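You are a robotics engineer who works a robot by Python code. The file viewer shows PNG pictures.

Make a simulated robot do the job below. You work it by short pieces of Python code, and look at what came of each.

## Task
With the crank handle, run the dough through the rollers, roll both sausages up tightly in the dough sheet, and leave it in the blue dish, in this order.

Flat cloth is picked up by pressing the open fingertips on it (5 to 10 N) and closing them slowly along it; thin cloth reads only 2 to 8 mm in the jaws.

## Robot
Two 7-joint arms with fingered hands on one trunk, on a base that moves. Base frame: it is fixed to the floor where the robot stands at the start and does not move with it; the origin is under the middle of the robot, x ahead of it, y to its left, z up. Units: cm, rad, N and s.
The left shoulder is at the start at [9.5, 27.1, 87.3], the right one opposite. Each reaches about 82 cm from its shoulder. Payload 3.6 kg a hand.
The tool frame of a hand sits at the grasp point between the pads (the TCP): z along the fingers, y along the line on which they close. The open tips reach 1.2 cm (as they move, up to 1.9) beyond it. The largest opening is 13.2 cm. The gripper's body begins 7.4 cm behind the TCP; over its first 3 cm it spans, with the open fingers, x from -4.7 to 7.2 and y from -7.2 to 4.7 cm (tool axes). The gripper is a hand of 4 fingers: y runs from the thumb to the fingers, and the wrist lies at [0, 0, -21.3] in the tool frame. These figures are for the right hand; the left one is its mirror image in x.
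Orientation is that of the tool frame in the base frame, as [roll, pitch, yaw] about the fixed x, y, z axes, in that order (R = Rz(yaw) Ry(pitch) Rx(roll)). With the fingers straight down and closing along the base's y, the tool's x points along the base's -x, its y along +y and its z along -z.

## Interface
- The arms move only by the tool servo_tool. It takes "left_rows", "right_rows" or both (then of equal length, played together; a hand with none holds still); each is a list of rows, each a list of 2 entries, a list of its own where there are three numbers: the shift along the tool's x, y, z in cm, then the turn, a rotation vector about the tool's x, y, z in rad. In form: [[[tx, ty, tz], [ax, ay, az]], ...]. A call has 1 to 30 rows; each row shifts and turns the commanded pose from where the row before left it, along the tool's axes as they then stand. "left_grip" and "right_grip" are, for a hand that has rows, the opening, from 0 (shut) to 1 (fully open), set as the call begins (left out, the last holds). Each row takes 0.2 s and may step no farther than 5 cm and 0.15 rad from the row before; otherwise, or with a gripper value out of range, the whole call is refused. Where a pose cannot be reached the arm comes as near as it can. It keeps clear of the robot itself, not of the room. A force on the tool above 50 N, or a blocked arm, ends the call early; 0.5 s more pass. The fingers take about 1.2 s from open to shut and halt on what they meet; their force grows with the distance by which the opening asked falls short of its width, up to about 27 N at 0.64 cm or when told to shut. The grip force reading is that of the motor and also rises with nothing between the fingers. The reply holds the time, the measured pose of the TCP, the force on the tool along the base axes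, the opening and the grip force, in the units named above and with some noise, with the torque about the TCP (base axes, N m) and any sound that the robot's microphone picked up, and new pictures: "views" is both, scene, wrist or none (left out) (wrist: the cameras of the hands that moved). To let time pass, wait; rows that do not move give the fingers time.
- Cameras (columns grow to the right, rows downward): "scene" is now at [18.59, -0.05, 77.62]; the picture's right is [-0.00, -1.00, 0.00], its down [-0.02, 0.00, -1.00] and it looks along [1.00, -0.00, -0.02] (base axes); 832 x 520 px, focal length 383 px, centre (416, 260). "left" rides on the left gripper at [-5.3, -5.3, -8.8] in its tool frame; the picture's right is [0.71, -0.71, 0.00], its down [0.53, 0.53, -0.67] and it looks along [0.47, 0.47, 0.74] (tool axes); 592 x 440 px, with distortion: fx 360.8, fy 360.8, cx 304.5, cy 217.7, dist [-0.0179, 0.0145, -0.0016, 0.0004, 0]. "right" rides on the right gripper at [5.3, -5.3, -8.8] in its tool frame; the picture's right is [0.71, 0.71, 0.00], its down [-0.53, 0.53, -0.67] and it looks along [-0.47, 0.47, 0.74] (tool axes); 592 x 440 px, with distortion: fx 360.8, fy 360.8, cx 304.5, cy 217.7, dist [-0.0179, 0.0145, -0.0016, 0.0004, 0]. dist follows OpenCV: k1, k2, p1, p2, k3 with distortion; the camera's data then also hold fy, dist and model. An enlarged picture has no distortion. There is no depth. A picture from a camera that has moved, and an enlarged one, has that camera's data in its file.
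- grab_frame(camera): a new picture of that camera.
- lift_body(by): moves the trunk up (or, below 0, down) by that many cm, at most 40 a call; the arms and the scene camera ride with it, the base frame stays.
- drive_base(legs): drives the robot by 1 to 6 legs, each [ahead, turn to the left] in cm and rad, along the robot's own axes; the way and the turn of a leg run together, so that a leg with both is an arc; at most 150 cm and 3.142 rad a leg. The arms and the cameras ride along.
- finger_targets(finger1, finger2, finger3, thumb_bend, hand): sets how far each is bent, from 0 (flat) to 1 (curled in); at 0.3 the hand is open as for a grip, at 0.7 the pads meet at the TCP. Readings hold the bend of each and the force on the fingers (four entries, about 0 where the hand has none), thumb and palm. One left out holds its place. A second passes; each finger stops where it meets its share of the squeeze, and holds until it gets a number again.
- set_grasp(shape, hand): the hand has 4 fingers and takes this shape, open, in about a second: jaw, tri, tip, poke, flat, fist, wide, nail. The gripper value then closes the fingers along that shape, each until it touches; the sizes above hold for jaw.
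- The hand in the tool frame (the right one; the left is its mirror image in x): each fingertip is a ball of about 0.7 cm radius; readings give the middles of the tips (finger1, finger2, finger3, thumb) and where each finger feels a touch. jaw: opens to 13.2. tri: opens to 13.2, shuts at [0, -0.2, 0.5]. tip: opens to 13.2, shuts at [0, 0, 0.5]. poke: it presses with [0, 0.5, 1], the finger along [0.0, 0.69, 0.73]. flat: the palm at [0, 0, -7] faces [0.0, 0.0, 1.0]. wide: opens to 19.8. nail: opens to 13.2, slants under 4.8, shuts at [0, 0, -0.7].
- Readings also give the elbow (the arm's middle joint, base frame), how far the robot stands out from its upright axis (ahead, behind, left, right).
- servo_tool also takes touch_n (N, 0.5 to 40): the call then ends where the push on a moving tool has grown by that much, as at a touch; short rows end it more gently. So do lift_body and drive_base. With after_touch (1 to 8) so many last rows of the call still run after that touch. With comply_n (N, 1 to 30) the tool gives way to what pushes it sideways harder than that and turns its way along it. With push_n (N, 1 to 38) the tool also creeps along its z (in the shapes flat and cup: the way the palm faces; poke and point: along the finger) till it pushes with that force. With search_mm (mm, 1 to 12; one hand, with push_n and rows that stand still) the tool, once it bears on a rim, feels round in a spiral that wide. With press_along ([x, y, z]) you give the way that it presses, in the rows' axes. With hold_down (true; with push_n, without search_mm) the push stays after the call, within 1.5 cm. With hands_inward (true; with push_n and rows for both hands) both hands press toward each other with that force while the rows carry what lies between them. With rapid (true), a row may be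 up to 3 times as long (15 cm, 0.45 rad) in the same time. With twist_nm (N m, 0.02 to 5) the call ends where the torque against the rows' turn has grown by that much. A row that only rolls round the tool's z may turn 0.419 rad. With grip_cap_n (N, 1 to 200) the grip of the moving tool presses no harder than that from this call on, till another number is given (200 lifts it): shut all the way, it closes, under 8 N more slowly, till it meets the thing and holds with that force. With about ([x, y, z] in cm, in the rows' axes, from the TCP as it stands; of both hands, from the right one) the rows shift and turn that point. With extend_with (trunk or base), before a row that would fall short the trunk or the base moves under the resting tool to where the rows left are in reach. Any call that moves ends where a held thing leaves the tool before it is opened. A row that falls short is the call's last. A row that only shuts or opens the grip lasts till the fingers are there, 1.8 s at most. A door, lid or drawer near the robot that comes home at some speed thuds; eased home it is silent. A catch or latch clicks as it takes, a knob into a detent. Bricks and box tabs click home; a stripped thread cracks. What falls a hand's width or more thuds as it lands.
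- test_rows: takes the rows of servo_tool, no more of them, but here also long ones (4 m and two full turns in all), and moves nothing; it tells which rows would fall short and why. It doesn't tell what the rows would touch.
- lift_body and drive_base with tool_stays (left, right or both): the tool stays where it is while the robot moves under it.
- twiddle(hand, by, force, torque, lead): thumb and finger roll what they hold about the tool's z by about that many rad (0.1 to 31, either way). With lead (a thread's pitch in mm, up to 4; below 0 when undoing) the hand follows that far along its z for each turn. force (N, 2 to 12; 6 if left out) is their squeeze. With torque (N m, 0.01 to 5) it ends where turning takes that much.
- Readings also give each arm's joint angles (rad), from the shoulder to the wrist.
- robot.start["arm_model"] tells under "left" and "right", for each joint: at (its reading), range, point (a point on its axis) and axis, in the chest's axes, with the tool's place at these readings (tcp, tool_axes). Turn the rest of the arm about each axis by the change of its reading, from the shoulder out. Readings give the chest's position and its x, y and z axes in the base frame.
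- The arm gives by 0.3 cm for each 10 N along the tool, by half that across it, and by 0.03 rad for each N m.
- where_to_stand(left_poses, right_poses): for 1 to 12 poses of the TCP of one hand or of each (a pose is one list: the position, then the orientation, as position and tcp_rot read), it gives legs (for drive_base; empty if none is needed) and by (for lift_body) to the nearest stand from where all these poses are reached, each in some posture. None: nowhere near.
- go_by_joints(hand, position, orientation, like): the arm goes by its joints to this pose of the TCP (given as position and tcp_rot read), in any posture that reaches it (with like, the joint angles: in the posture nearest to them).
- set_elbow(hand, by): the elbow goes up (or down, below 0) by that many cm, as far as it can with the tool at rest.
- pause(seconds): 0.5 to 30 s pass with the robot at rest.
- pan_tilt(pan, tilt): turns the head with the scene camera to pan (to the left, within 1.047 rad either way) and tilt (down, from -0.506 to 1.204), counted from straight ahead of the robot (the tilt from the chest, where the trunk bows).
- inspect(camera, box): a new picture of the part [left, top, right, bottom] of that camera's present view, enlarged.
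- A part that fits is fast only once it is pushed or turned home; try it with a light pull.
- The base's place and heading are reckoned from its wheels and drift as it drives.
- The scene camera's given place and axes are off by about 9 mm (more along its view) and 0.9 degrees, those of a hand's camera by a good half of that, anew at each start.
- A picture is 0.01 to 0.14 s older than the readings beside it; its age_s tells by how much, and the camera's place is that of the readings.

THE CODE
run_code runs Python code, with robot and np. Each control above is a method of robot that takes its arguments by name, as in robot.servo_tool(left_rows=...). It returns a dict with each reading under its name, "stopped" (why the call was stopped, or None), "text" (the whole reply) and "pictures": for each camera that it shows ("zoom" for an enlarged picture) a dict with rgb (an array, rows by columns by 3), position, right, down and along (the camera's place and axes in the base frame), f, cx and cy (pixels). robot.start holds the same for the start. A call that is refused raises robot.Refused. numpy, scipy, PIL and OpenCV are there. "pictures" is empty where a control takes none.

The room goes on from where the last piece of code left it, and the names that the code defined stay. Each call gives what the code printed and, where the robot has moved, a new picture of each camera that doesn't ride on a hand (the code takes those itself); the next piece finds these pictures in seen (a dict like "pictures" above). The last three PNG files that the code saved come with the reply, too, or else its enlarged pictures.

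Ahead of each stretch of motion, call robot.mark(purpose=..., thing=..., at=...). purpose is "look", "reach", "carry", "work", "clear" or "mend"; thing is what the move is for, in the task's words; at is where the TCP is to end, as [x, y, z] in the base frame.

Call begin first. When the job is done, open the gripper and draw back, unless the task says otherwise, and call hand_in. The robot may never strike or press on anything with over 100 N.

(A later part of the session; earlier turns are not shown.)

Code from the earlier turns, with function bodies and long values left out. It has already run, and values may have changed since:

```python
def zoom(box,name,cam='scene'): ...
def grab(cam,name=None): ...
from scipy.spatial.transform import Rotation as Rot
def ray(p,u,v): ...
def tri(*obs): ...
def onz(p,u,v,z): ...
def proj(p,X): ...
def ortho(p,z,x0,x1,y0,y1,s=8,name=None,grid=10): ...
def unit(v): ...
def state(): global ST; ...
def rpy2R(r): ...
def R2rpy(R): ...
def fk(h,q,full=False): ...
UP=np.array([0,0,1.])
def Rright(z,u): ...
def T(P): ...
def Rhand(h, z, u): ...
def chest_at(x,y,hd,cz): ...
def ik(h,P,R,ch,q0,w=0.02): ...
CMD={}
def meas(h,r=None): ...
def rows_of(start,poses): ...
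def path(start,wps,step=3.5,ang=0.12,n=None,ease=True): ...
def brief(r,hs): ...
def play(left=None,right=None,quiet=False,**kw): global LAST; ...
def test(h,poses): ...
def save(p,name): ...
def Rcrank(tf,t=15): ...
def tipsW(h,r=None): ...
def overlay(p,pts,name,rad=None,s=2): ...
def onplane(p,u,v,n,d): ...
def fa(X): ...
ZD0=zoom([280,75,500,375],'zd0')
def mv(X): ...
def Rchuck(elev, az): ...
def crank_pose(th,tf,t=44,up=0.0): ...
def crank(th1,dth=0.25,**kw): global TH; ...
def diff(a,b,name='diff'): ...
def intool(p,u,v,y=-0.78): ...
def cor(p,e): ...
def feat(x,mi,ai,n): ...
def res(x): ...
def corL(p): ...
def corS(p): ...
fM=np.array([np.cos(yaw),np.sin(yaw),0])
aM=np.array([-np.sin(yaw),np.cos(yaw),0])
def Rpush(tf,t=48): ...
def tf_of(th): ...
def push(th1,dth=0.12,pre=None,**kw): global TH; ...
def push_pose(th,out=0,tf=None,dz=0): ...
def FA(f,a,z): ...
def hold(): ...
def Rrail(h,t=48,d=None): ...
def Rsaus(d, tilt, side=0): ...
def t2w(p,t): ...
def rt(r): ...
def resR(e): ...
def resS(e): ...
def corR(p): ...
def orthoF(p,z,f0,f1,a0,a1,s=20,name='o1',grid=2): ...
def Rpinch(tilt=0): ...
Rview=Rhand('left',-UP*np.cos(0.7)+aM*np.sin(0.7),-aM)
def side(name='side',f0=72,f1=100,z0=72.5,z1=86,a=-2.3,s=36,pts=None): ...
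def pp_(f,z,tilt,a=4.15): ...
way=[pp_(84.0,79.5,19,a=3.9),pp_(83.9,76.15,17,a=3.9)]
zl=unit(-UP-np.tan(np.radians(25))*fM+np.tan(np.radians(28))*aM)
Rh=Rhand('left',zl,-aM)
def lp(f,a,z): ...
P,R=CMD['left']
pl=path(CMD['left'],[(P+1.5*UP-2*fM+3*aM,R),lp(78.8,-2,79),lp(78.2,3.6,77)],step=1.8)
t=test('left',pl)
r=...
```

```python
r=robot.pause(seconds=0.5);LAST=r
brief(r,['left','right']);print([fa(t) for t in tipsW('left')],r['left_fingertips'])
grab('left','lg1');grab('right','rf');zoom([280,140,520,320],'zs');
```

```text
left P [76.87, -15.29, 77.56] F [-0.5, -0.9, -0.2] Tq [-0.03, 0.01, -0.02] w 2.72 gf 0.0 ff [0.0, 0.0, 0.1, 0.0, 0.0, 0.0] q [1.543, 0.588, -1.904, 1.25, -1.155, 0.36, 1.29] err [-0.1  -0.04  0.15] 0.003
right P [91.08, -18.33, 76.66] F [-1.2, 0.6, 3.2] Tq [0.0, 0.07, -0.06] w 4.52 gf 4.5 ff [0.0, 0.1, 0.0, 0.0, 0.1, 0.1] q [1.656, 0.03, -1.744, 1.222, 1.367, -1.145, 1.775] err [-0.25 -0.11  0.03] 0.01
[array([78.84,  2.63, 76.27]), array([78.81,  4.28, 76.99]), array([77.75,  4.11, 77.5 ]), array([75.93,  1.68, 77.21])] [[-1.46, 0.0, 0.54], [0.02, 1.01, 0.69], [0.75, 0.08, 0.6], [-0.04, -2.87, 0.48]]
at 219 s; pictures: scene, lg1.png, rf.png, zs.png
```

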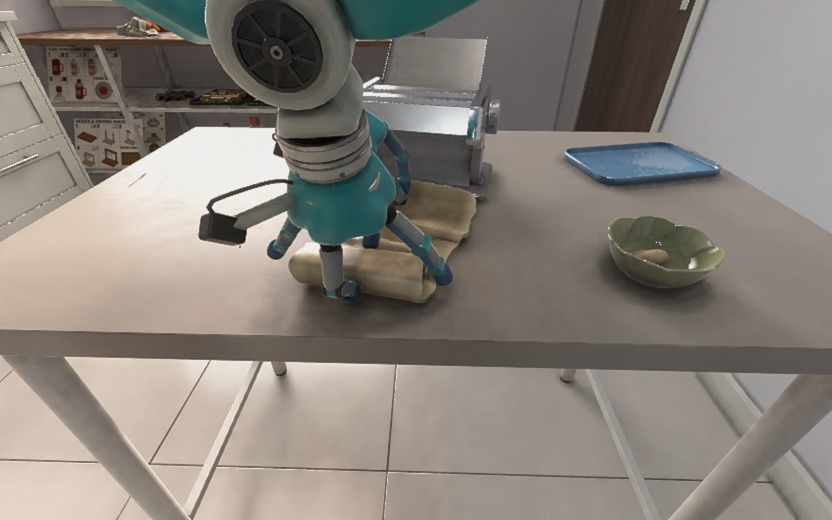

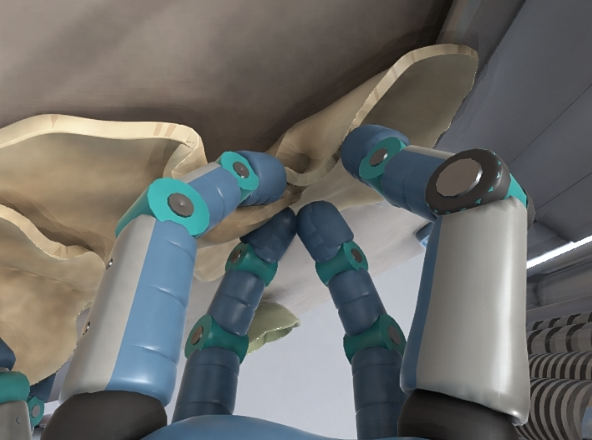

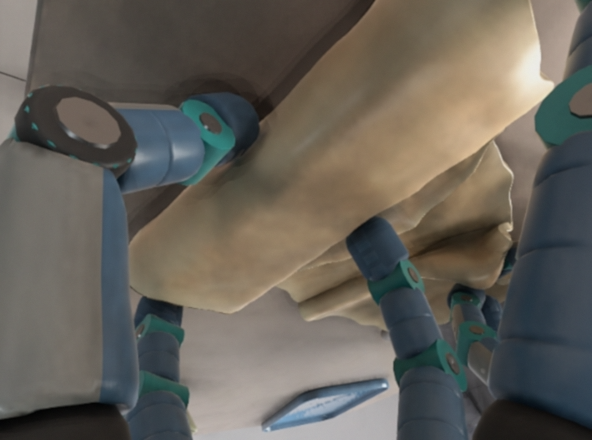

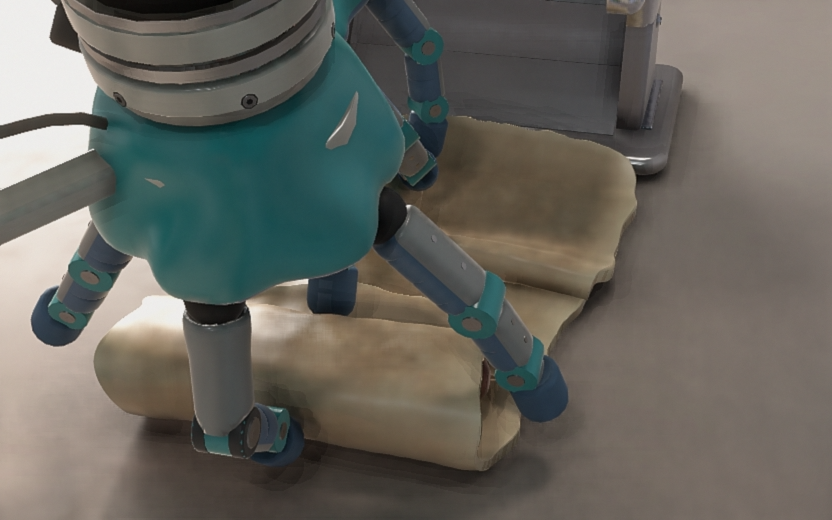

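```python
robot.mark(purpose='mend',thing='dough sheet (rucked tail edge)',at=[float(v) for v in lp(79,-3.5,79)[0]])
CMD['left']=meas('left');P,R=CMD['left']
r=play(left=path(CMD['left'],[(P-3.5*aM+0.3*fM,R),(P-7*aM+2.0*UP+0.5*fM,R)],step=1.2),left_grip=0.15,views='wrist')
print([fa(t) for t in tipsW('left')],r['left_fingertips'])
Lx=save(r['pictures']['left'],'lg1');Rx=grab('right','rf');zoom([330,150,500,280],'zs');
```

```text
left P [75.8, -22.27, 79.55] F [0.0, 0.7, -0.3] Tq [0.02, 0.02, 0.04] w 2.05 gf 0.0 ff [0.0, 0.0, 0.2, 0.0, 0.0, 0.0] q [1.496, 0.78, -1.812, 1.323, -1.105, 0.442, 1.11] err [ 0.1  -0.06 -0.01] 0.0
[array([79.52, -4.52, 78.19]), array([80.01, -2.46, 79.09]), array([77.93, -2.49, 80.21]), array([77.38, -4.56, 79.23])] [[-1.61, -0.02, 0.52], [-0.03, 1.65, 0.5], [1.66, 0.0, 0.37], [0.06, -1.72, 0.48]]
at 221 s; pictures: scene, lg1.png, rf.png, zs.png
```

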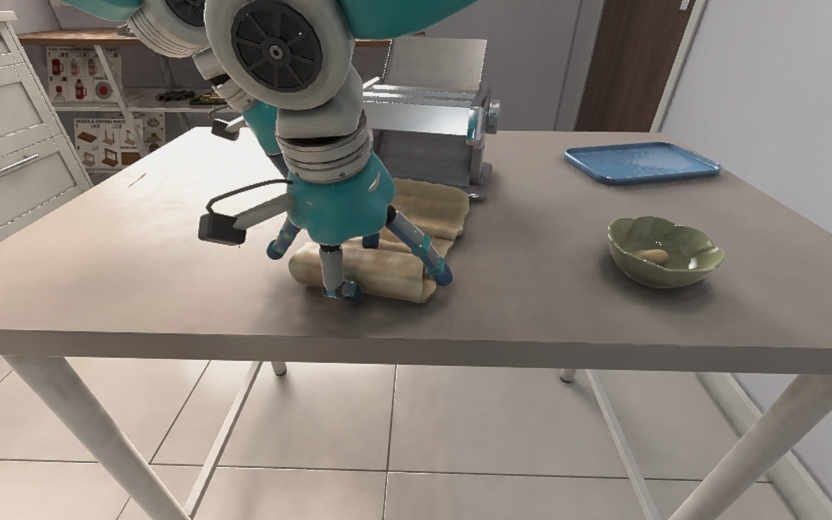

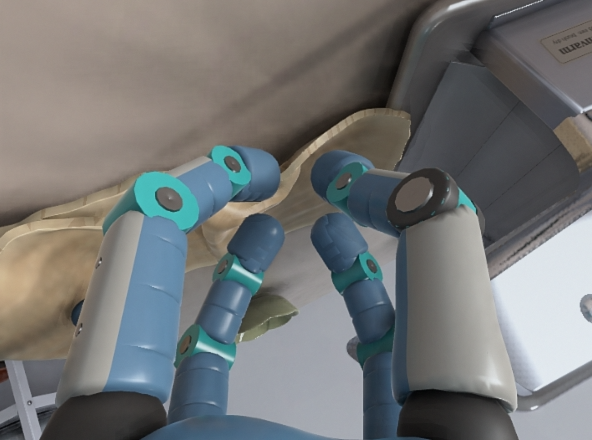

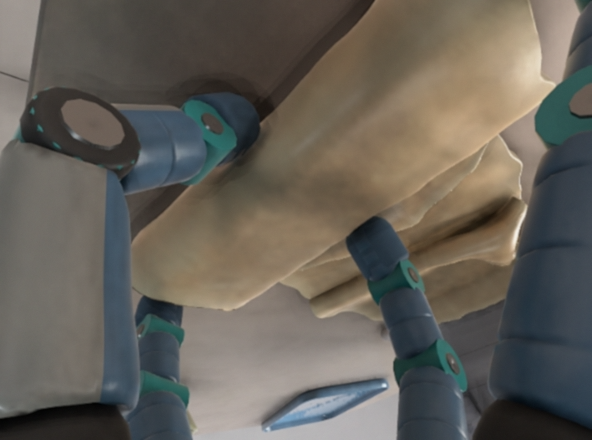

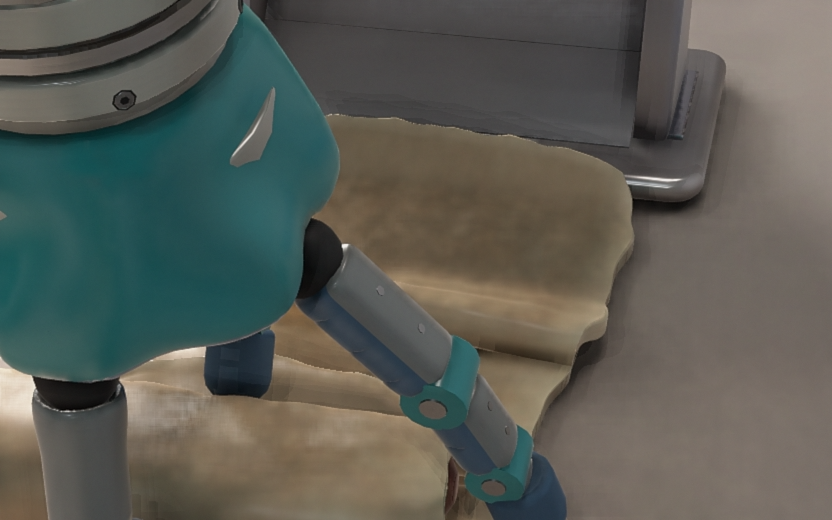

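```python
zl=unit(-UP-np.tan(np.radians(30))*fM+np.tan(np.radians(24))*aM)
Rh=Rhand('left',zl,-aM);F1=np.array([-1.61,0,0.52])
def lp(f,a,z): return FA(f,a,z)-Rh@F1,Rh
robot.mark(purpose='mend',thing='dough sheet (pin its tail)',at=[float(v) for v in lp(77.6,4.6,75)[0]])
CMD['left']=meas('left')
pl=path(CMD['left'],[lp(78.3,0,78.6),lp(77.7,4.6,77.3),lp(77.6,4.8,76.2)],step=1.5)
t=test('left',pl);print(t.split('\n')[0])
if t.startswith('every'):
    r=play(left=pl)
    r=play(left=path(CMD['left'],[lp(77.6,4.8,74.5)],n=5),touch_n=3)
    print([fa(t) for t in tipsW('left')])
    P,R=CMD['left']
    r=play(left=path(CMD['left'],[(P-0.9*aM,R)],n=4),push_n=4,hold_down=True,press_along=[float(v) for v in R.T@(-UP)],views='wrist')
    print([fa(t) for t in tipsW('left')]);save(r['pictures']['left'],'lg1');grab('right','rf')
```

```text
every row is in reach
left P [75.92, -12.93, 77.37] F [-1.2, -7.2, -1.6] Tq [0.55, -0.07, 0.02] w 1.93 gf 0.0 ff [0.0, 0.0, 0.0, 0.1, 4.9, 2.5] q [1.688, 0.449, -2.157, 1.243, -1.318, 0.182, 1.66] err [-0.3  -0.22 -0.17] 0.013
left P [76.06, -13.04, 77.29] F [2.2, -1.6, -1.0] Tq [0.21, 0.09, 0.06] w 1.98 gf 0.2 ff [0.0, 0.1, 0.1, 0.0, 1.0, 2.1] q [1.686, 0.449, -2.161, 1.243, -1.319, 0.171, 1.663] err [0. 0. 0.] 0.0
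STOPPED stopped in row 2 (left hand): the force on the tool changed by as much as was asked; the commanded pose now lies on the row's line, as far along as the tool got
[array([77.51,  4.46, 75.93]), array([77.98,  6.58, 76.67]), array([75.99,  6.6 , 77.85]), array([75.59,  4.33, 77.15])]
left P [75.89, -13.54, 77.04] F [6.6, 4.0, 4.3] Tq [-0.35, 0.52, 0.19] w 1.99 gf 0.0 ff [0.1, 0.0, 0.0, 0.0, 0.0, 7.4] q [1.679, 0.449, -2.169, 1.232, -1.325, 0.168, 1.656] err [0. 0. 0.] 0.0
[array([77.45,  3.92, 75.69]), array([77.93,  6.05, 76.4 ]), array([75.95,  6.08, 77.59]), array([75.54,  3.81, 76.92])]
at 225 s; pictures: scene, lg1.png, rf.png
```

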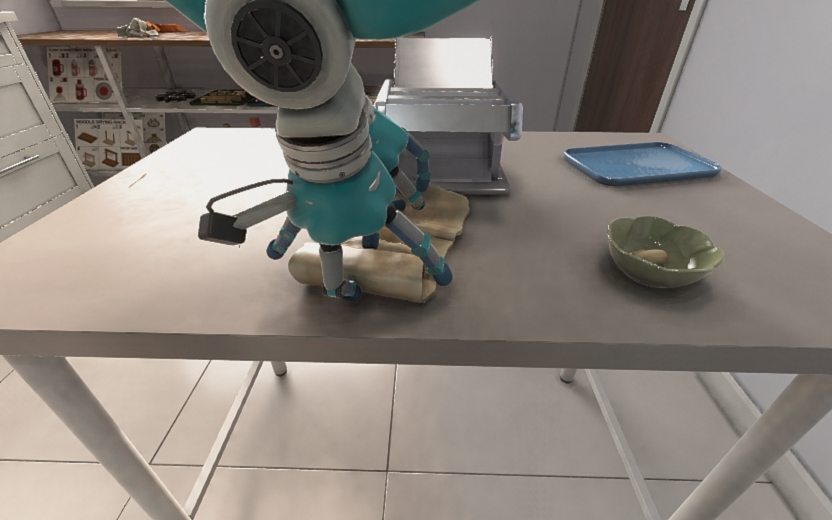

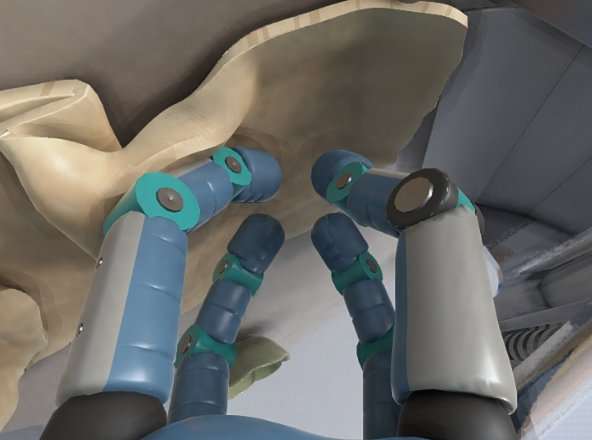

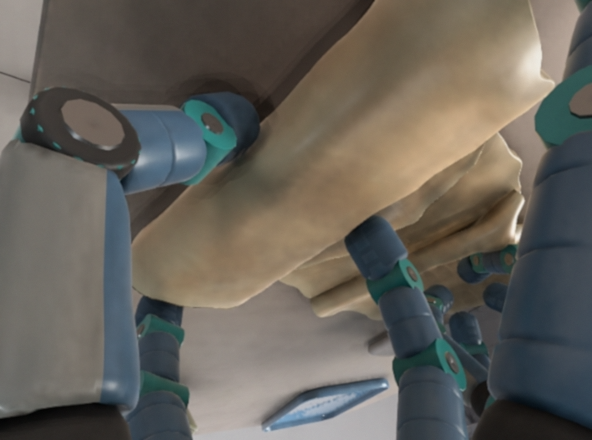

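```python
robot.mark(purpose='mend',thing='rollers (get the hand off the housing)',at=[float(v) for v in meas('left')[0]+2.2*fM+0.8*UP])
CMD['left']=meas('left');P,R=CMD['left']
r=play(left=path(CMD['left'],[(P+1.8*fM+1.0*UP,R)],n=4),touch_n=10,views='wrist')
print([fa(t) for t in tipsW('left')]);save(r['pictures']['left'],'lg1')
Zm=zoom([350,25,550,215],'zs')
```

```text
left P [77.55, -14.2, 77.71] F [0.8, -0.5, -0.3] Tq [-0.06, 0.02, -0.02] w 1.99 gf 0.0 ff [0.0, 0.0, 0.0, 0.0, 0.0, 0.0] q [1.815, 0.412, -2.372, 1.354, -1.333, 0.01, 1.847] err [-0.09 -0.23 -0.33] 0.01
[array([79.24,  3.68, 76.36]), array([79.7 ,  5.81, 77.08]), array([77.71,  5.83, 78.26]), array([77.31,  3.55, 77.57])]
at 227 s; pictures: scene, lg1.png, zs.png
```

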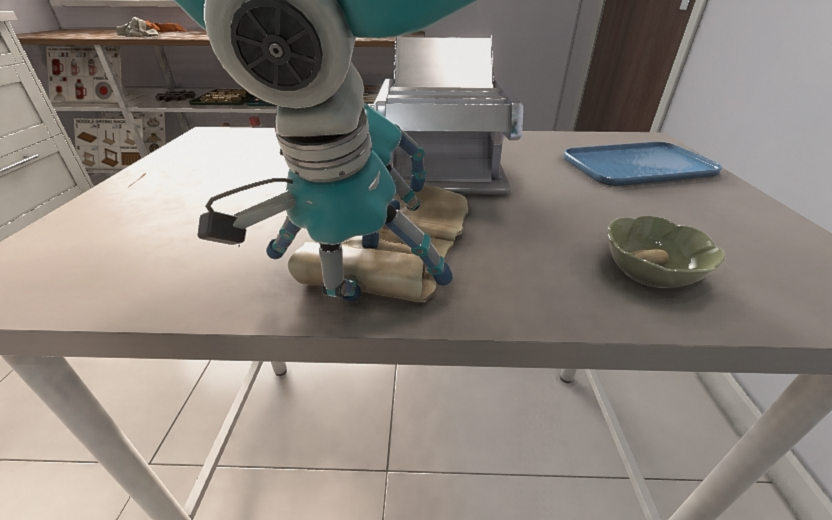

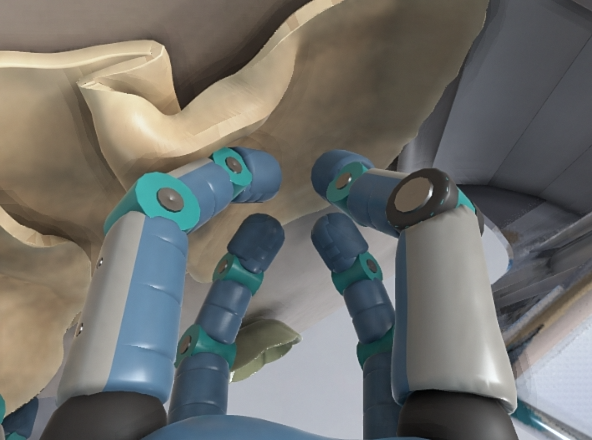

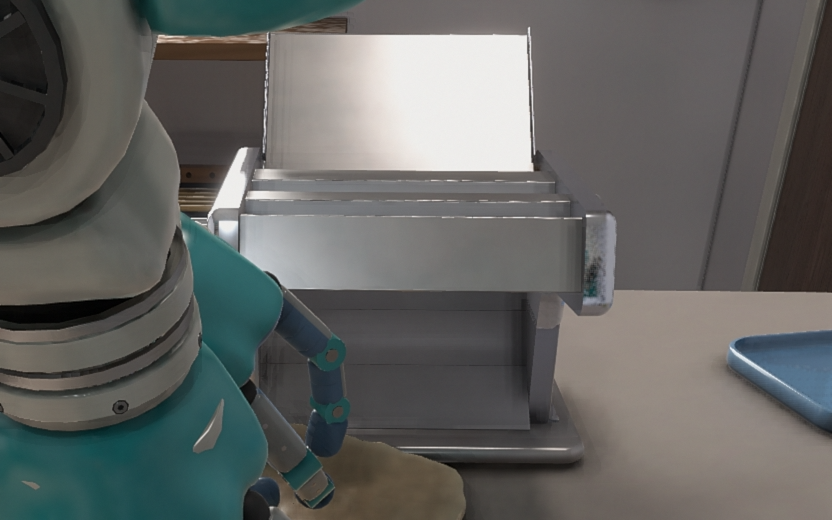

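```python
def machine(p,pts):
    z=dict(FL=87.65,FR=87.65,TL=92.3,TR=92.3,BR=74.8)
    return {k:onz(corS(p),*uv,z[k]) for k,uv in pts.items()}
m0=machine(ZD0,dict(FL=(204,177),FR=(488,198),TL=(346,20),TR=(543,26),BR=(541,376)))
m1=machine(Zm,dict(FL=(240,216),FR=(584,218),TL=(269,35),TR=(528,35),BR=(578,453)))
for k in m0: print(k,m0[k],m1[k],m1[k]-m0[k])
for m in(m0,m1):
    d=m['FR']-m['FL'];yw=np.arctan2(d[1],d[0])-np.pi/2;f=np.array([np.cos(yw),np.sin(yw),0])
    print(np.degrees(yw),np.linalg.norm(d),'base centre',(m['FR']+m['FL'])/2-10.7*f)
print('front corners',fa(m1['FL']),fa(m1['FR']))
# dish as a check of the odometry
print(onz(corS(ZD0),700,247,75.3),onz(corS(Zm),729,350,75.3))
```

```text
FL [ 71.22 -20.95  87.65] [ 74.28 -15.85  87.65] [3.06 5.11 0.  ]
FR [75.52 -6.85 87.65] [74.83 -1.33 87.65] [-0.69  5.51  0.  ]
TL [ 50.65 -14.28  92.3 ] [ 53.74 -14.94  92.3 ] [ 3.1  -0.66  0.  ]
TR [54.96 -0.24 92.3 ] [53.86 -0.49 92.3 ] [-1.1  -0.25  0.  ]
BR [72.74 -2.87 74.8 ] [70.55  1.19 74.8 ] [-2.19  4.06  0.  ]
-16.967430494167555 14.750578827658103 base centre [ 63.14 -10.78  87.65]
-2.173068194025577 14.523168820257697 base centre [63.86 -8.19 87.65]
front corners [75.92  2.17 87.65] [73.02 16.4  87.65]
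[56.89 13.86 75.3 ] [56.91 13.66 75.3 ]
at 227 s; pictures: none, as the robot has not moved
```

```python
robot.mark(purpose='work',thing='dough sheet (pin its tail)',at=[float(v) for v in meas('left')[0]-1.3*UP])
CMD['left']=meas('left');P,R=CMD['left']
r=play(left=path(CMD['left'],[(P-1.9*UP+0.15*fM,R)],n=7),touch_n=2.5,views='wrist')
print([fa(t) for t in tipsW('left')]);save(r['pictures']['left'],'lg1');grab('right','rf');
```

```text
left P [77.8, -14.25, 76.75] F [0.2, 0.2, 1.7] Tq [-0.07, -0.04, 0.01] w 1.99 gf 0.1 ff [0.0, 0.1, 0.1, 0.1, 0.1, 0.0] q [1.812, 0.38, -2.414, 1.339, -1.311, -0.023, 1.852] err [0. 0. 0.] 0.0
STOPPED stopped in row 6 (left hand): the force on the tool changed by as much as was asked; the commanded pose now lies on the row's line, as far along as the tool got
[array([79.45,  3.67, 75.39]), array([79.96,  5.82, 76.12]), array([77.96,  5.84, 77.29]), array([77.57,  3.57, 76.61])]
at 229 s; pictures: scene, lg1.png, rf.png
```

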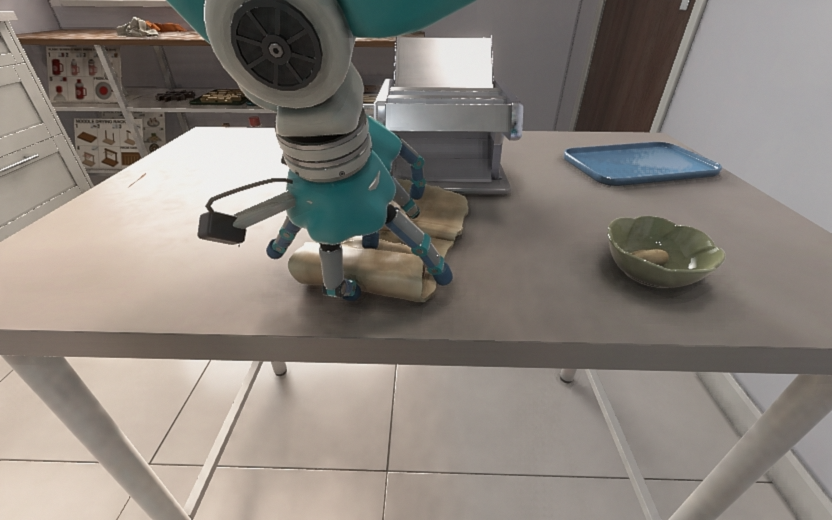

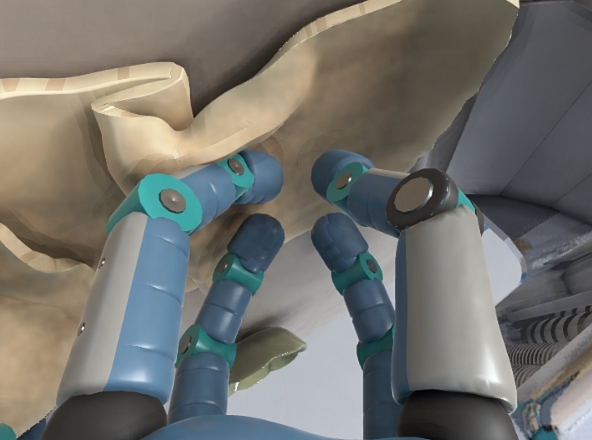

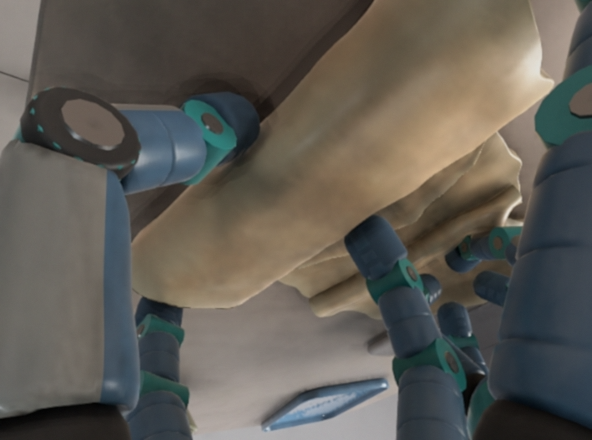

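```python
P,R=CMD['left']
r=play(left=[CMD['left']]*3,push_n=3,hold_down=True,press_along=[float(v) for v in R.T@(-UP)])
P,R=CMD['right']
robot.mark(purpose='work',thing='dough sheet (pull the pleat open)',at=[float(v) for v in P+4.6*fM])
r=play(right=path(CMD['right'],[(P+2.6*fM,R)],step=0.45),views='wrist');brief(r,['left'])
print([fa(t) for t in tipsW('left')],r['right_fingertips']);save(r['pictures']['right'],'rf');grab('left','lg1');
```

```text
left P [77.74, -14.34, 76.73] F [0.2, 0.6, 2.9] Tq [-0.1, -0.05, 0.03] w 2.0 gf 0.1 ff [0.1, 0.1, 0.0, 0.1, 0.0, 0.0] q [1.805, 0.382, -2.405, 1.335, -1.316, -0.016, 1.85] err [0. 0. 0.] 0.0
right P [93.85, -18.82, 77.15] F [0.9, 1.1, 8.8] Tq [0.09, 0.2, 0.0] w 3.83 gf 4.6 ff [0.0, 0.0, 0.1, 0.0, 0.1, 0.0] q [1.676, 0.031, -1.738, 1.323, 1.337, -1.173, 1.876] err [-0.    0.01  0.52] 0.012
left P [77.76, -14.35, 76.71] F [0.5, -0.6, 2.4] Tq [-0.11, -0.04, 0.0] w 2.0 gf 0.1 ff [0.1, 0.0, 0.1, 0.0, 0.0, 0.0] q [1.803, 0.382, -2.403, 1.333, -1.316, -0.016, 1.848] err [ 0.02 -0.01 -0.02] 0.002
[array([79.58,  3.57, 75.41]), array([79.94,  5.71, 76.08]), array([77.95,  5.73, 77.25]), array([77.55,  3.46, 76.58])] [[8.59, -0.04, 0.01], [0.0, 2.0, 0.22], [-7.83, 0.04, 0.17], [0.01, -2.18, 0.39]]
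at 232 s; pictures: scene, rf.png, lg1.png
```

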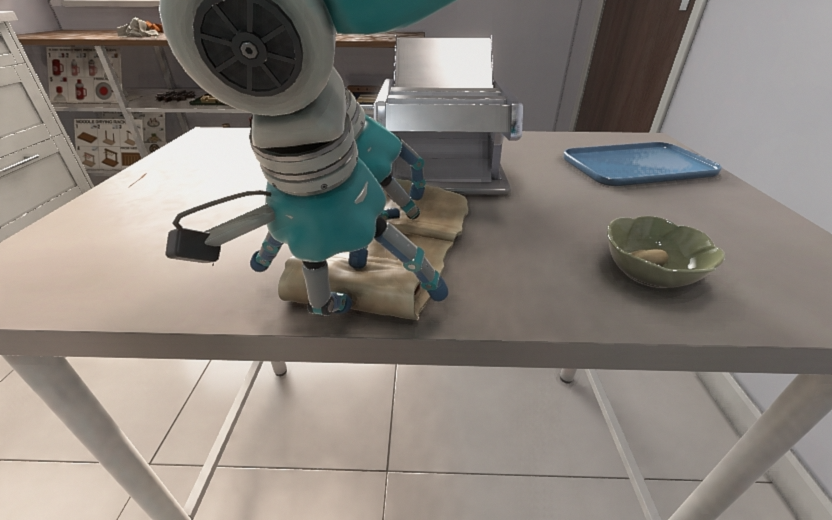

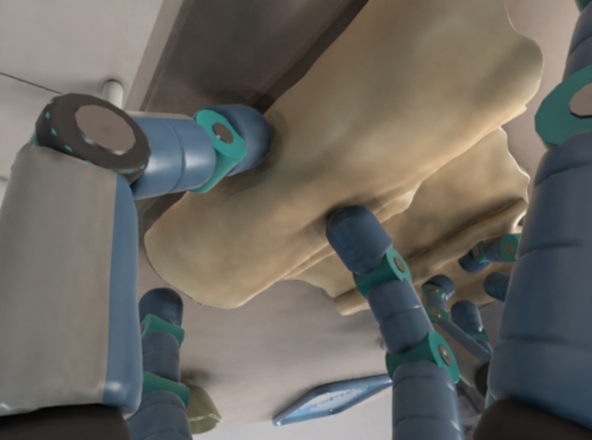

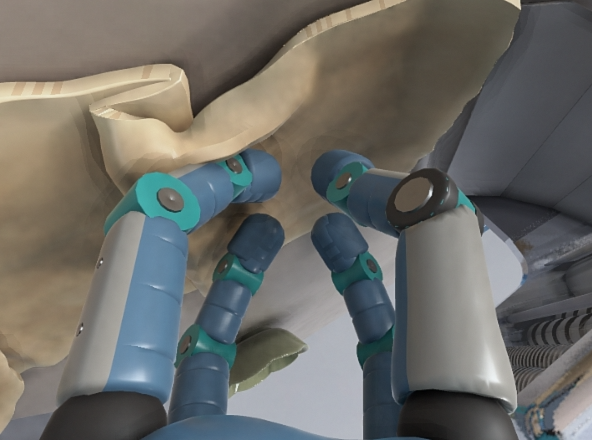

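```python
robot.mark(purpose='clear',thing='dough sheet',at=[float(v) for v in FA(88,-15,79)])
CMD['left']=meas('left');P,R=CMD['left']
pl=path(CMD['left'],[(P+2.2*UP+1.5*fM,R),(P+3*UP+3*fM-6*aM,R),(FA(85,-11,80),Rview)],step=1.8)
P,R=CMD['right']
pr=path(CMD['right'],[(P+1.0*UP,R),(P+4.5*UP,R)],n=7)
r=play(left=pl,right=pr,right_grip=0.4)
r=play(left=path(CMD['left'],[(FA(88,-15,79.2),Rview)],n=6),left_grip=1.0,views='wrist')
grab('right','rf');side(f0=76,f1=100,s=42,z1=84);zoom([260,150,500,340],'zs');
```

```text
left P [79.86, -30.65, 79.84] F [0.4, 0.4, 0.7] Tq [-0.01, 0.01, 0.02] w 2.0 gf 0.0 ff [0.0, 0.0, 0.1, 0.0, 0.0, 0.1] q [1.288, 0.853, -1.545, 1.018, -0.672, 1.103, 0.703] err [-0.13  0.14 -0.16] 0.005
right P [93.56, -18.98, 81.19] F [-0.8, -0.2, 0.6] Tq [-0.02, 0.03, -0.01] w 5.34 gf 0.1 ff [0.1, 0.0, 0.1, 0.0, 0.0, 0.0] q [1.731, 0.082, -1.674, 1.377, 1.388, -1.229, 1.857] err [-0.29 -0.15  0.06] 0.005
left P [81.72, -35.52, 79.08] F [0.7, -0.9, -0.1] Tq [-0.04, 0.0, 0.03] w 13.06 gf 0.1 ff [0.0, 0.0, 0.0, 0.0, 0.1, 0.0] q [1.234, 0.972, -1.538, 1.112, -0.674, 1.096, 0.651] err [-0.24 -0.13 -0.12] 0.004
at 237 s; pictures: scene, rf.png, side.png, zs.png
```

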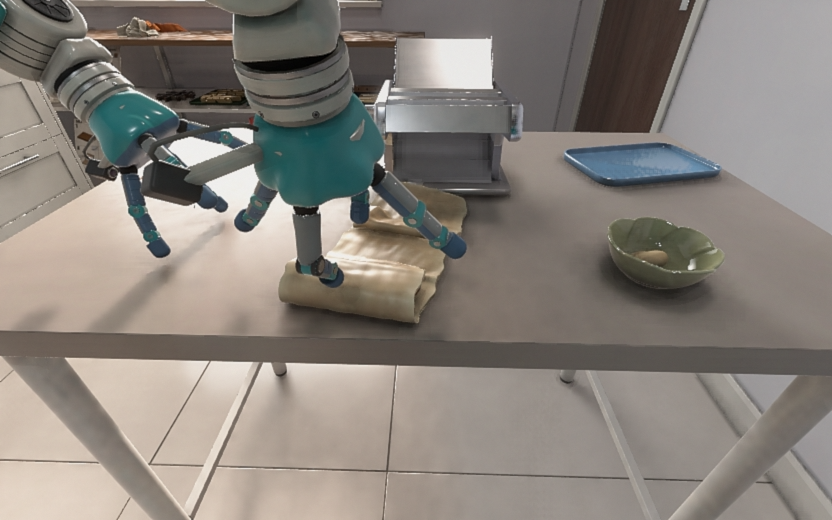

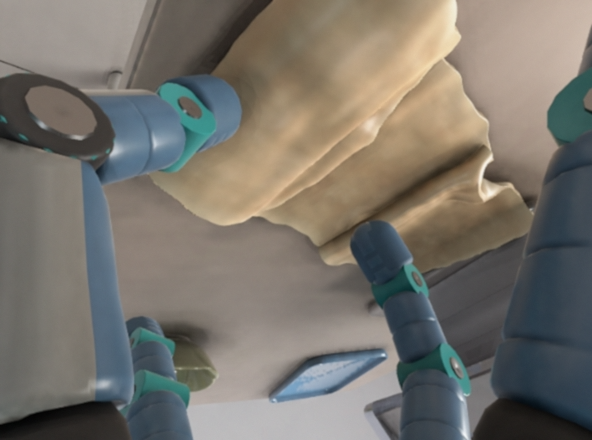

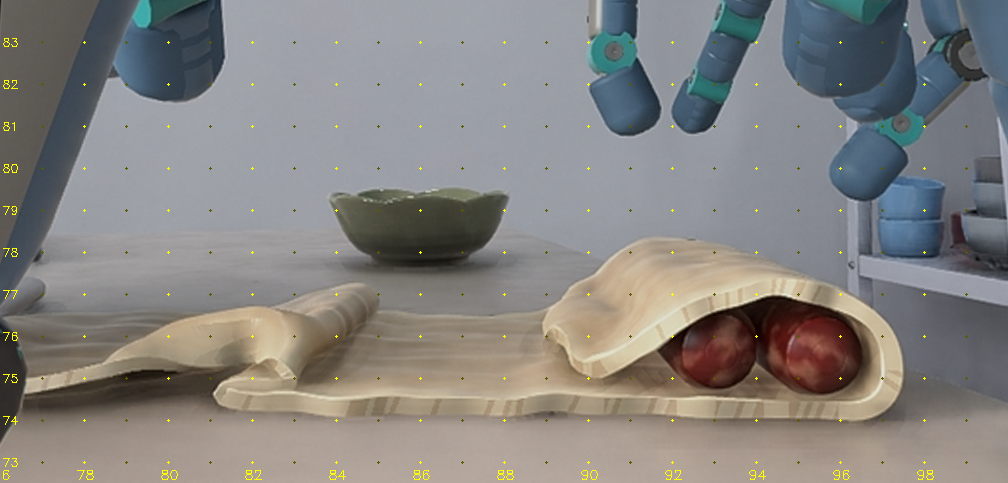

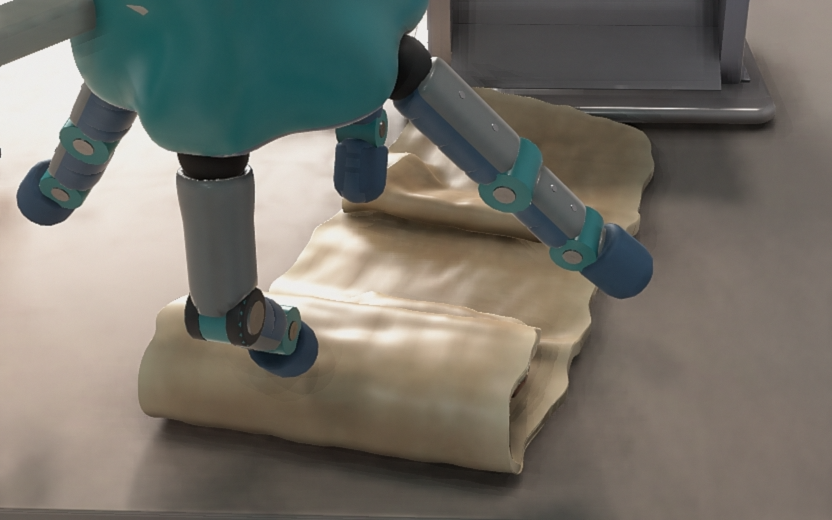

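```python
r=robot.set_grasp(shape='jaw',hand='right');LAST=r
CMD['right']=meas('right')
def gp(f,z,a=3.5,tilt=0,yawd=0):
    d=Rot.from_euler('z',np.radians(yawd)).apply(fM);t=np.radians(tilt)
    R=Rhand('right',-UP*np.cos(t)-d*np.sin(t),d);return FA(f,a,z)-0.5*R[:,2],R
robot.mark(purpose='work',thing='dough sheet (tuck its end in)',at=[float(v) for v in gp(94.3,75.4)[0]])
pr=path(CMD['right'],[gp(93.2,78.8),gp(93.1,76.8)],step=1.2,ang=0.12)
t=test('right',pr);print(t.split('\n')[0])
r=play(right=pr,views='wrist')
print([fa(t) for t in tipsW('right')])
orthoF(corR(save(r['pictures']['right'],'rf')),75.5,80,103,-8,16,name='o1');side(f0=80,f1=102,s=44,z1=84);
```

```text
every row is in reach
right P [91.52, -18.61, 77.23] F [-0.7, -0.7, 1.7] Tq [0.02, 0.02, -0.04] w 13.19 gf 0.1 ff [0.1, 0.1, 0.0, 0.0, 0.0, 0.1] q [1.574, 0.016, -1.585, 0.984, 1.623, -1.255, 0.623] err [ 0.23  0.01 -0.07] 0.006
[array([98.51, -1.58, 76.8 ]), array([88.28, -1.53, 76.8 ]), array([88.15,  8.72, 76.64]), array([98.45,  8.75, 76.66])]
at 240 s; pictures: scene, rf.png, o1.png, side.png
```

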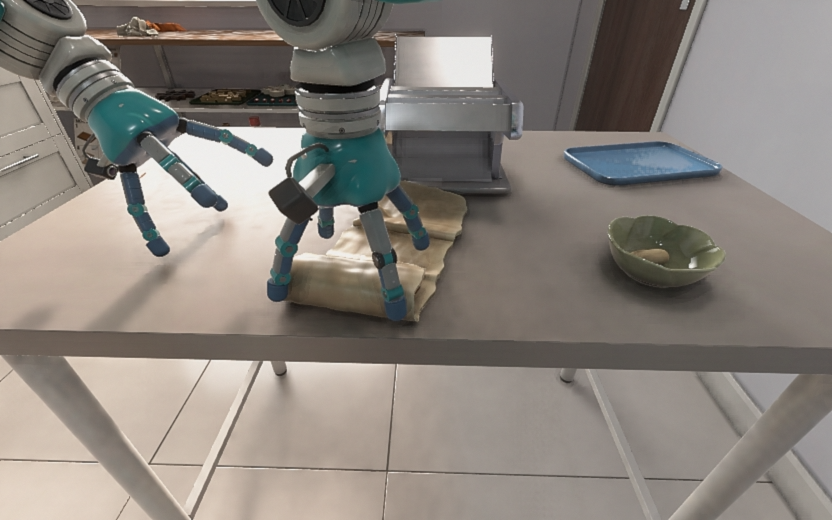

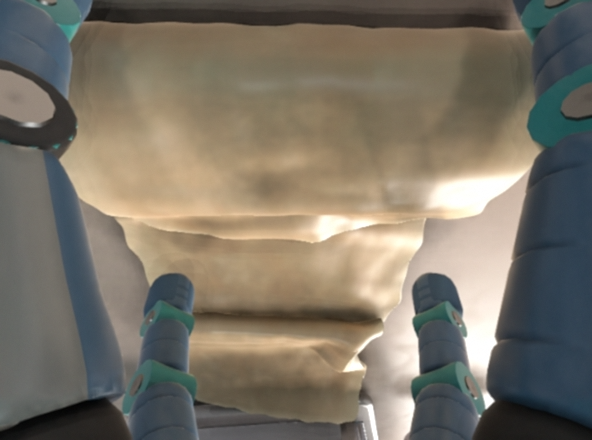

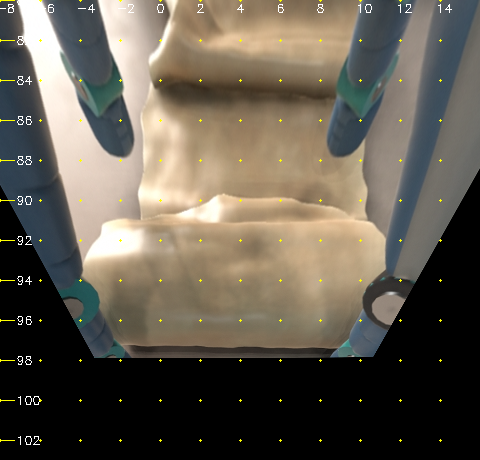

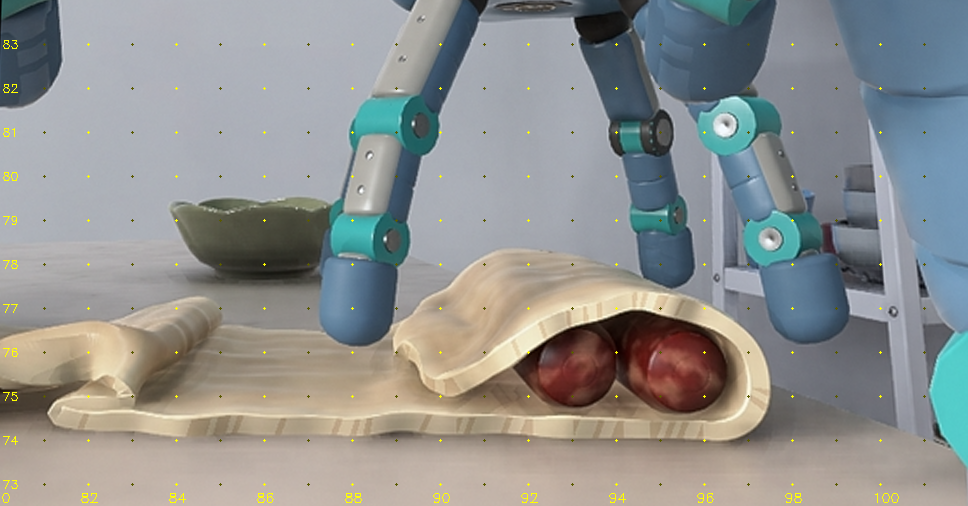

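```python
CMD['right']=meas('right')
r=play(right=path(CMD['right'],[gp(93.35,75.4,a=3.8)],n=4),touch_n=3)
r=play(right=path(CMD['right'],[gp(94.3,75.4,a=3.8)],n=6),right_grip=0.7,grip_cap_n=5,views='wrist')
print([fa(t) for t in tipsW('right')])
save(r['pictures']['right'],'rf');side(f0=80,f1=102,s=44,z1=84);
```

```text
right P [91.5, -18.32, 75.91] F [-0.7, 0.7, 0.1] Tq [-0.02, 0.03, 0.02] w 13.19 gf 0.0 ff [0.0, 0.1, 0.0, 0.1, 0.1, 0.0] q [1.553, -0.002, -1.616, 0.953, 1.628, -1.23, 0.614] err [-0.1   0.07  0.01] 0.006
right P [92.46, -18.53, 75.97] F [-1.0, -0.8, 0.8] Tq [-0.01, 0.01, 0.01] w 8.24 gf 1.8 ff [0.0, 0.1, 0.0, 0.0, 0.0, 0.0] q [1.555, 0.009, -1.618, 1.005, 1.616, -1.225, 0.66] err [-0.06  0.08  0.07] 0.006
[array([97.45,  0.55, 75.54]), array([91.13,  0.85, 75.43]), array([90.92,  7.12, 75.51]), array([97.88,  7.56, 75.38])]
at 243 s; pictures: scene, rf.png, side.png
```

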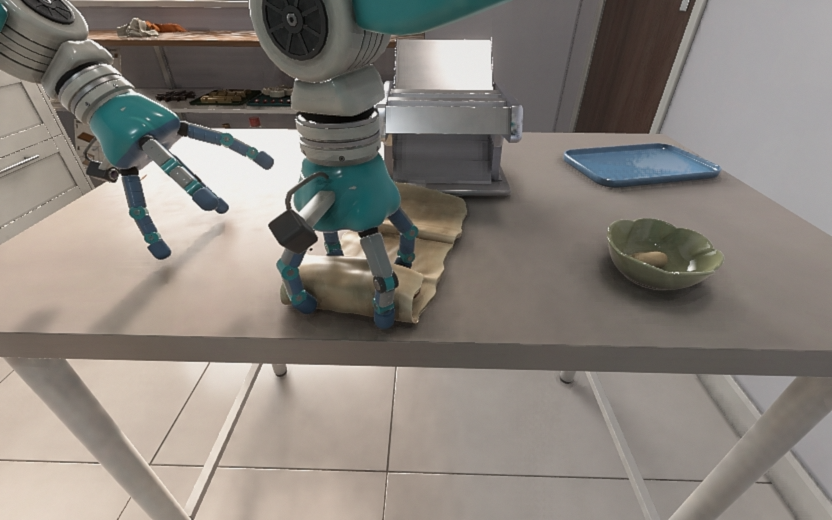

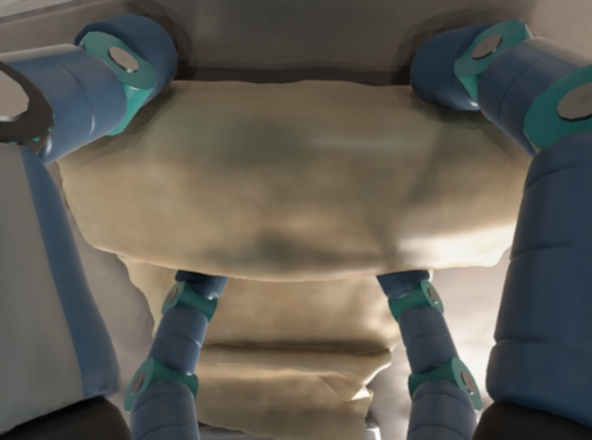

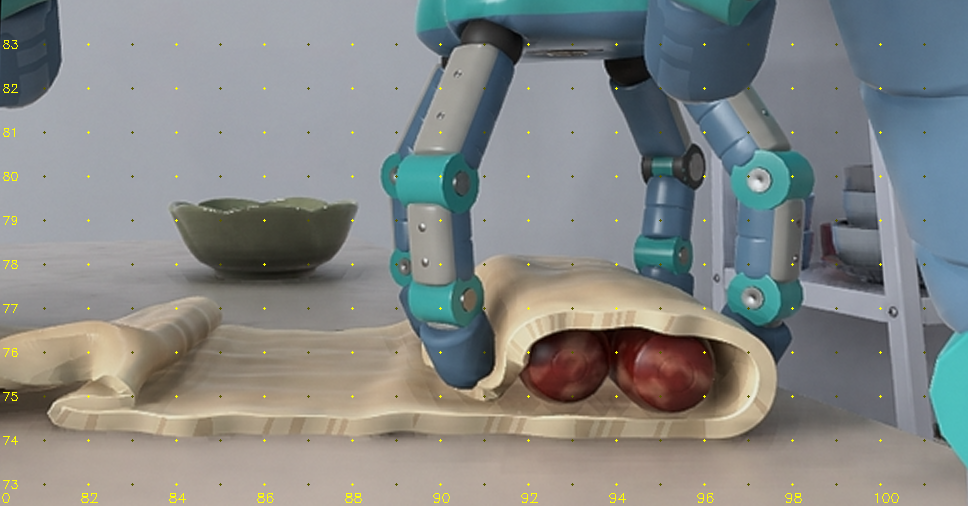

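```python
P,R=CMD['right']
r=play(right=path(CMD['right'],[(P+0.5*UP,R),(P+6*UP,R)],n=7),right_grip=0.8)
r=robot.set_grasp(shape='poke',hand='right');LAST=r;print(r['right_fingertips'])
TT=np.array([0,0.05,0.5])
def rp(f,z,a=3.8,t=48,yawd=0):
    d=Rot.from_euler('z',np.radians(yawd)).apply(-fM);R=Rrail('right',t,d);return FA(f,a,z)-R@TT,R
robot.mark(purpose='reach',thing='sausages wrapped in the dough sheet',at=[float(v) for v in rp(92.4,77.7)[0]])
CMD['right']=meas('right')
pr=path(CMD['right'],[rp(92.4,80,t=40),rp(92.4,78.6)],step=1.5,ang=0.12)
t=test('right',pr);print(t.split('\n')[0])
if t.startswith('every'):
    r=play(right=pr,views='wrist')
    print([fa(t) for t in tipsW('right')]);save(r['pictures']['right'],'rf');side(f0=80,f1=102,s=44,z1=84)
```

```text
right P [92.27, -18.52, 82.13] F [1.5, 0.3, 0.8] Tq [0.0, -0.01, 0.0] w 10.51 gf 0.1 ff [0.0, 0.0, 0.0, 0.0, 0.1, 0.0] q [1.646, 0.086, -1.539, 1.114, 1.653, -1.314, 0.698] err [-0.25  0.09  0.23] 0.006
[[1.67, -0.08, -2.32], [-0.08, 1.69, -2.47], [-1.68, 0.01, -2.47], [0.03, 0.46, 0.32]]
every row is in reach
right P [91.24, -18.27, 78.72] F [-0.4, 0.3, -0.1] Tq [0.04, -0.01, 0.0] w 0.0 gf 0.0 ff [0.1, 0.0, 0.1, 0.1, 0.0, 0.1] q [1.492, -0.044, -1.679, 1.415, 0.639, -1.574, 2.094] err [ 0.17 -0.01 -0.18] 0.004
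[array([94.93,  1.84, 80.58]), array([93.65,  3.87, 81.96]), array([94.94,  5.89, 80.49]), array([92.61,  3.88, 78.38])]
at 250 s; pictures: scene, rf.png, side.png
```

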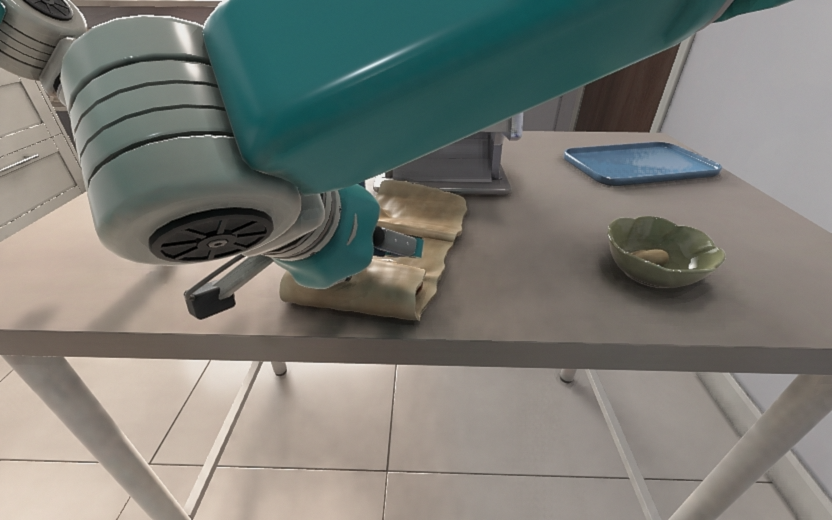

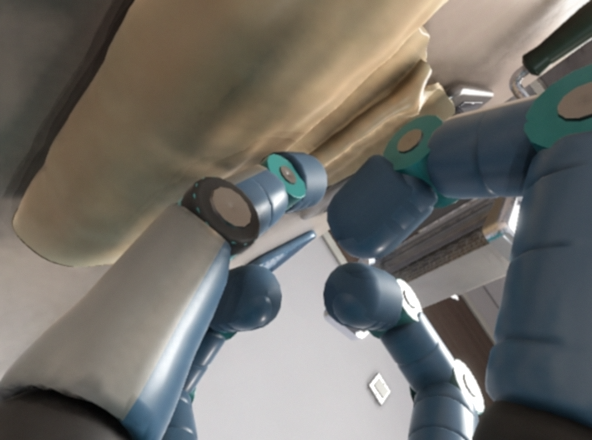

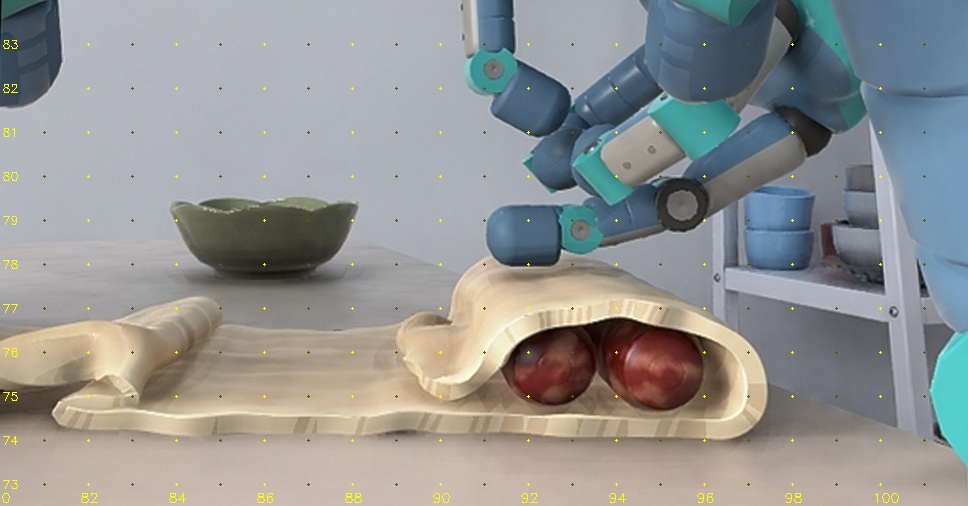

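```python
CMD['right']=meas('right')
r=play(right=path(CMD['right'],[rp(92.0,77.1)],n=5),touch_n=2)
print(fa(tipsW('right')[3]))
robot.mark(purpose='work',thing='sausages in the dough sheet (roll up)',at=[float(v) for v in rp(84,77.9)[0]])
def stroke(d,n=None,force=3,yawd=0,**kw):
    P,R=CMD['right'];u=Rot.from_euler('z',np.radians(yawd)).apply(-fM)
    r=play(right=path(CMD['right'],[(P+d*u,R)],n=n or int(np.ceil(abs(d)/0.5)),ease=False),push_n=force,press_along=[float(v) for v in R.T@(-UP)],**kw)
    print('thumb',fa(tipsW('right')[3]),r['right_fingertips'][3]);return r
r=stroke(2.5,views='wrist')
save(r['pictures']['right'],'rf');side(f0=80,f1=102,s=44,z1=84);
```

```text
right P [90.77, -18.19, 77.95] F [0.4, 0.5, 3.2] Tq [-0.02, -0.05, 0.03] w 0.0 gf 0.1 ff [0.0, 0.1, 0.0, 0.0, 0.1, 0.0] q [1.473, -0.054, -1.691, 1.381, 0.621, -1.552, 2.087] err [0. 0. 0.] 0.0
STOPPED stopped in row 5 (right hand): the force on the tool changed by as much as was asked; the commanded pose now lies on the row's line, as far along as the tool got
[92.08  3.79 77.72]
right P [88.45, -17.67, 78.03] F [2.4, 0.5, 5.3] Tq [0.03, -0.09, 0.03] w 0.0 gf 0.0 ff [0.1, 0.0, 0.0, 0.1, 0.0, 0.1] q [1.473, -0.037, -1.681, 1.321, 0.62, -1.497, 2.035] err [0. 0. 0.] 0.0
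thumb [89.71  3.76 77.7 ] [-0.01, 0.03, 0.52]
at 253 s; pictures: scene, rf.png, side.png
```

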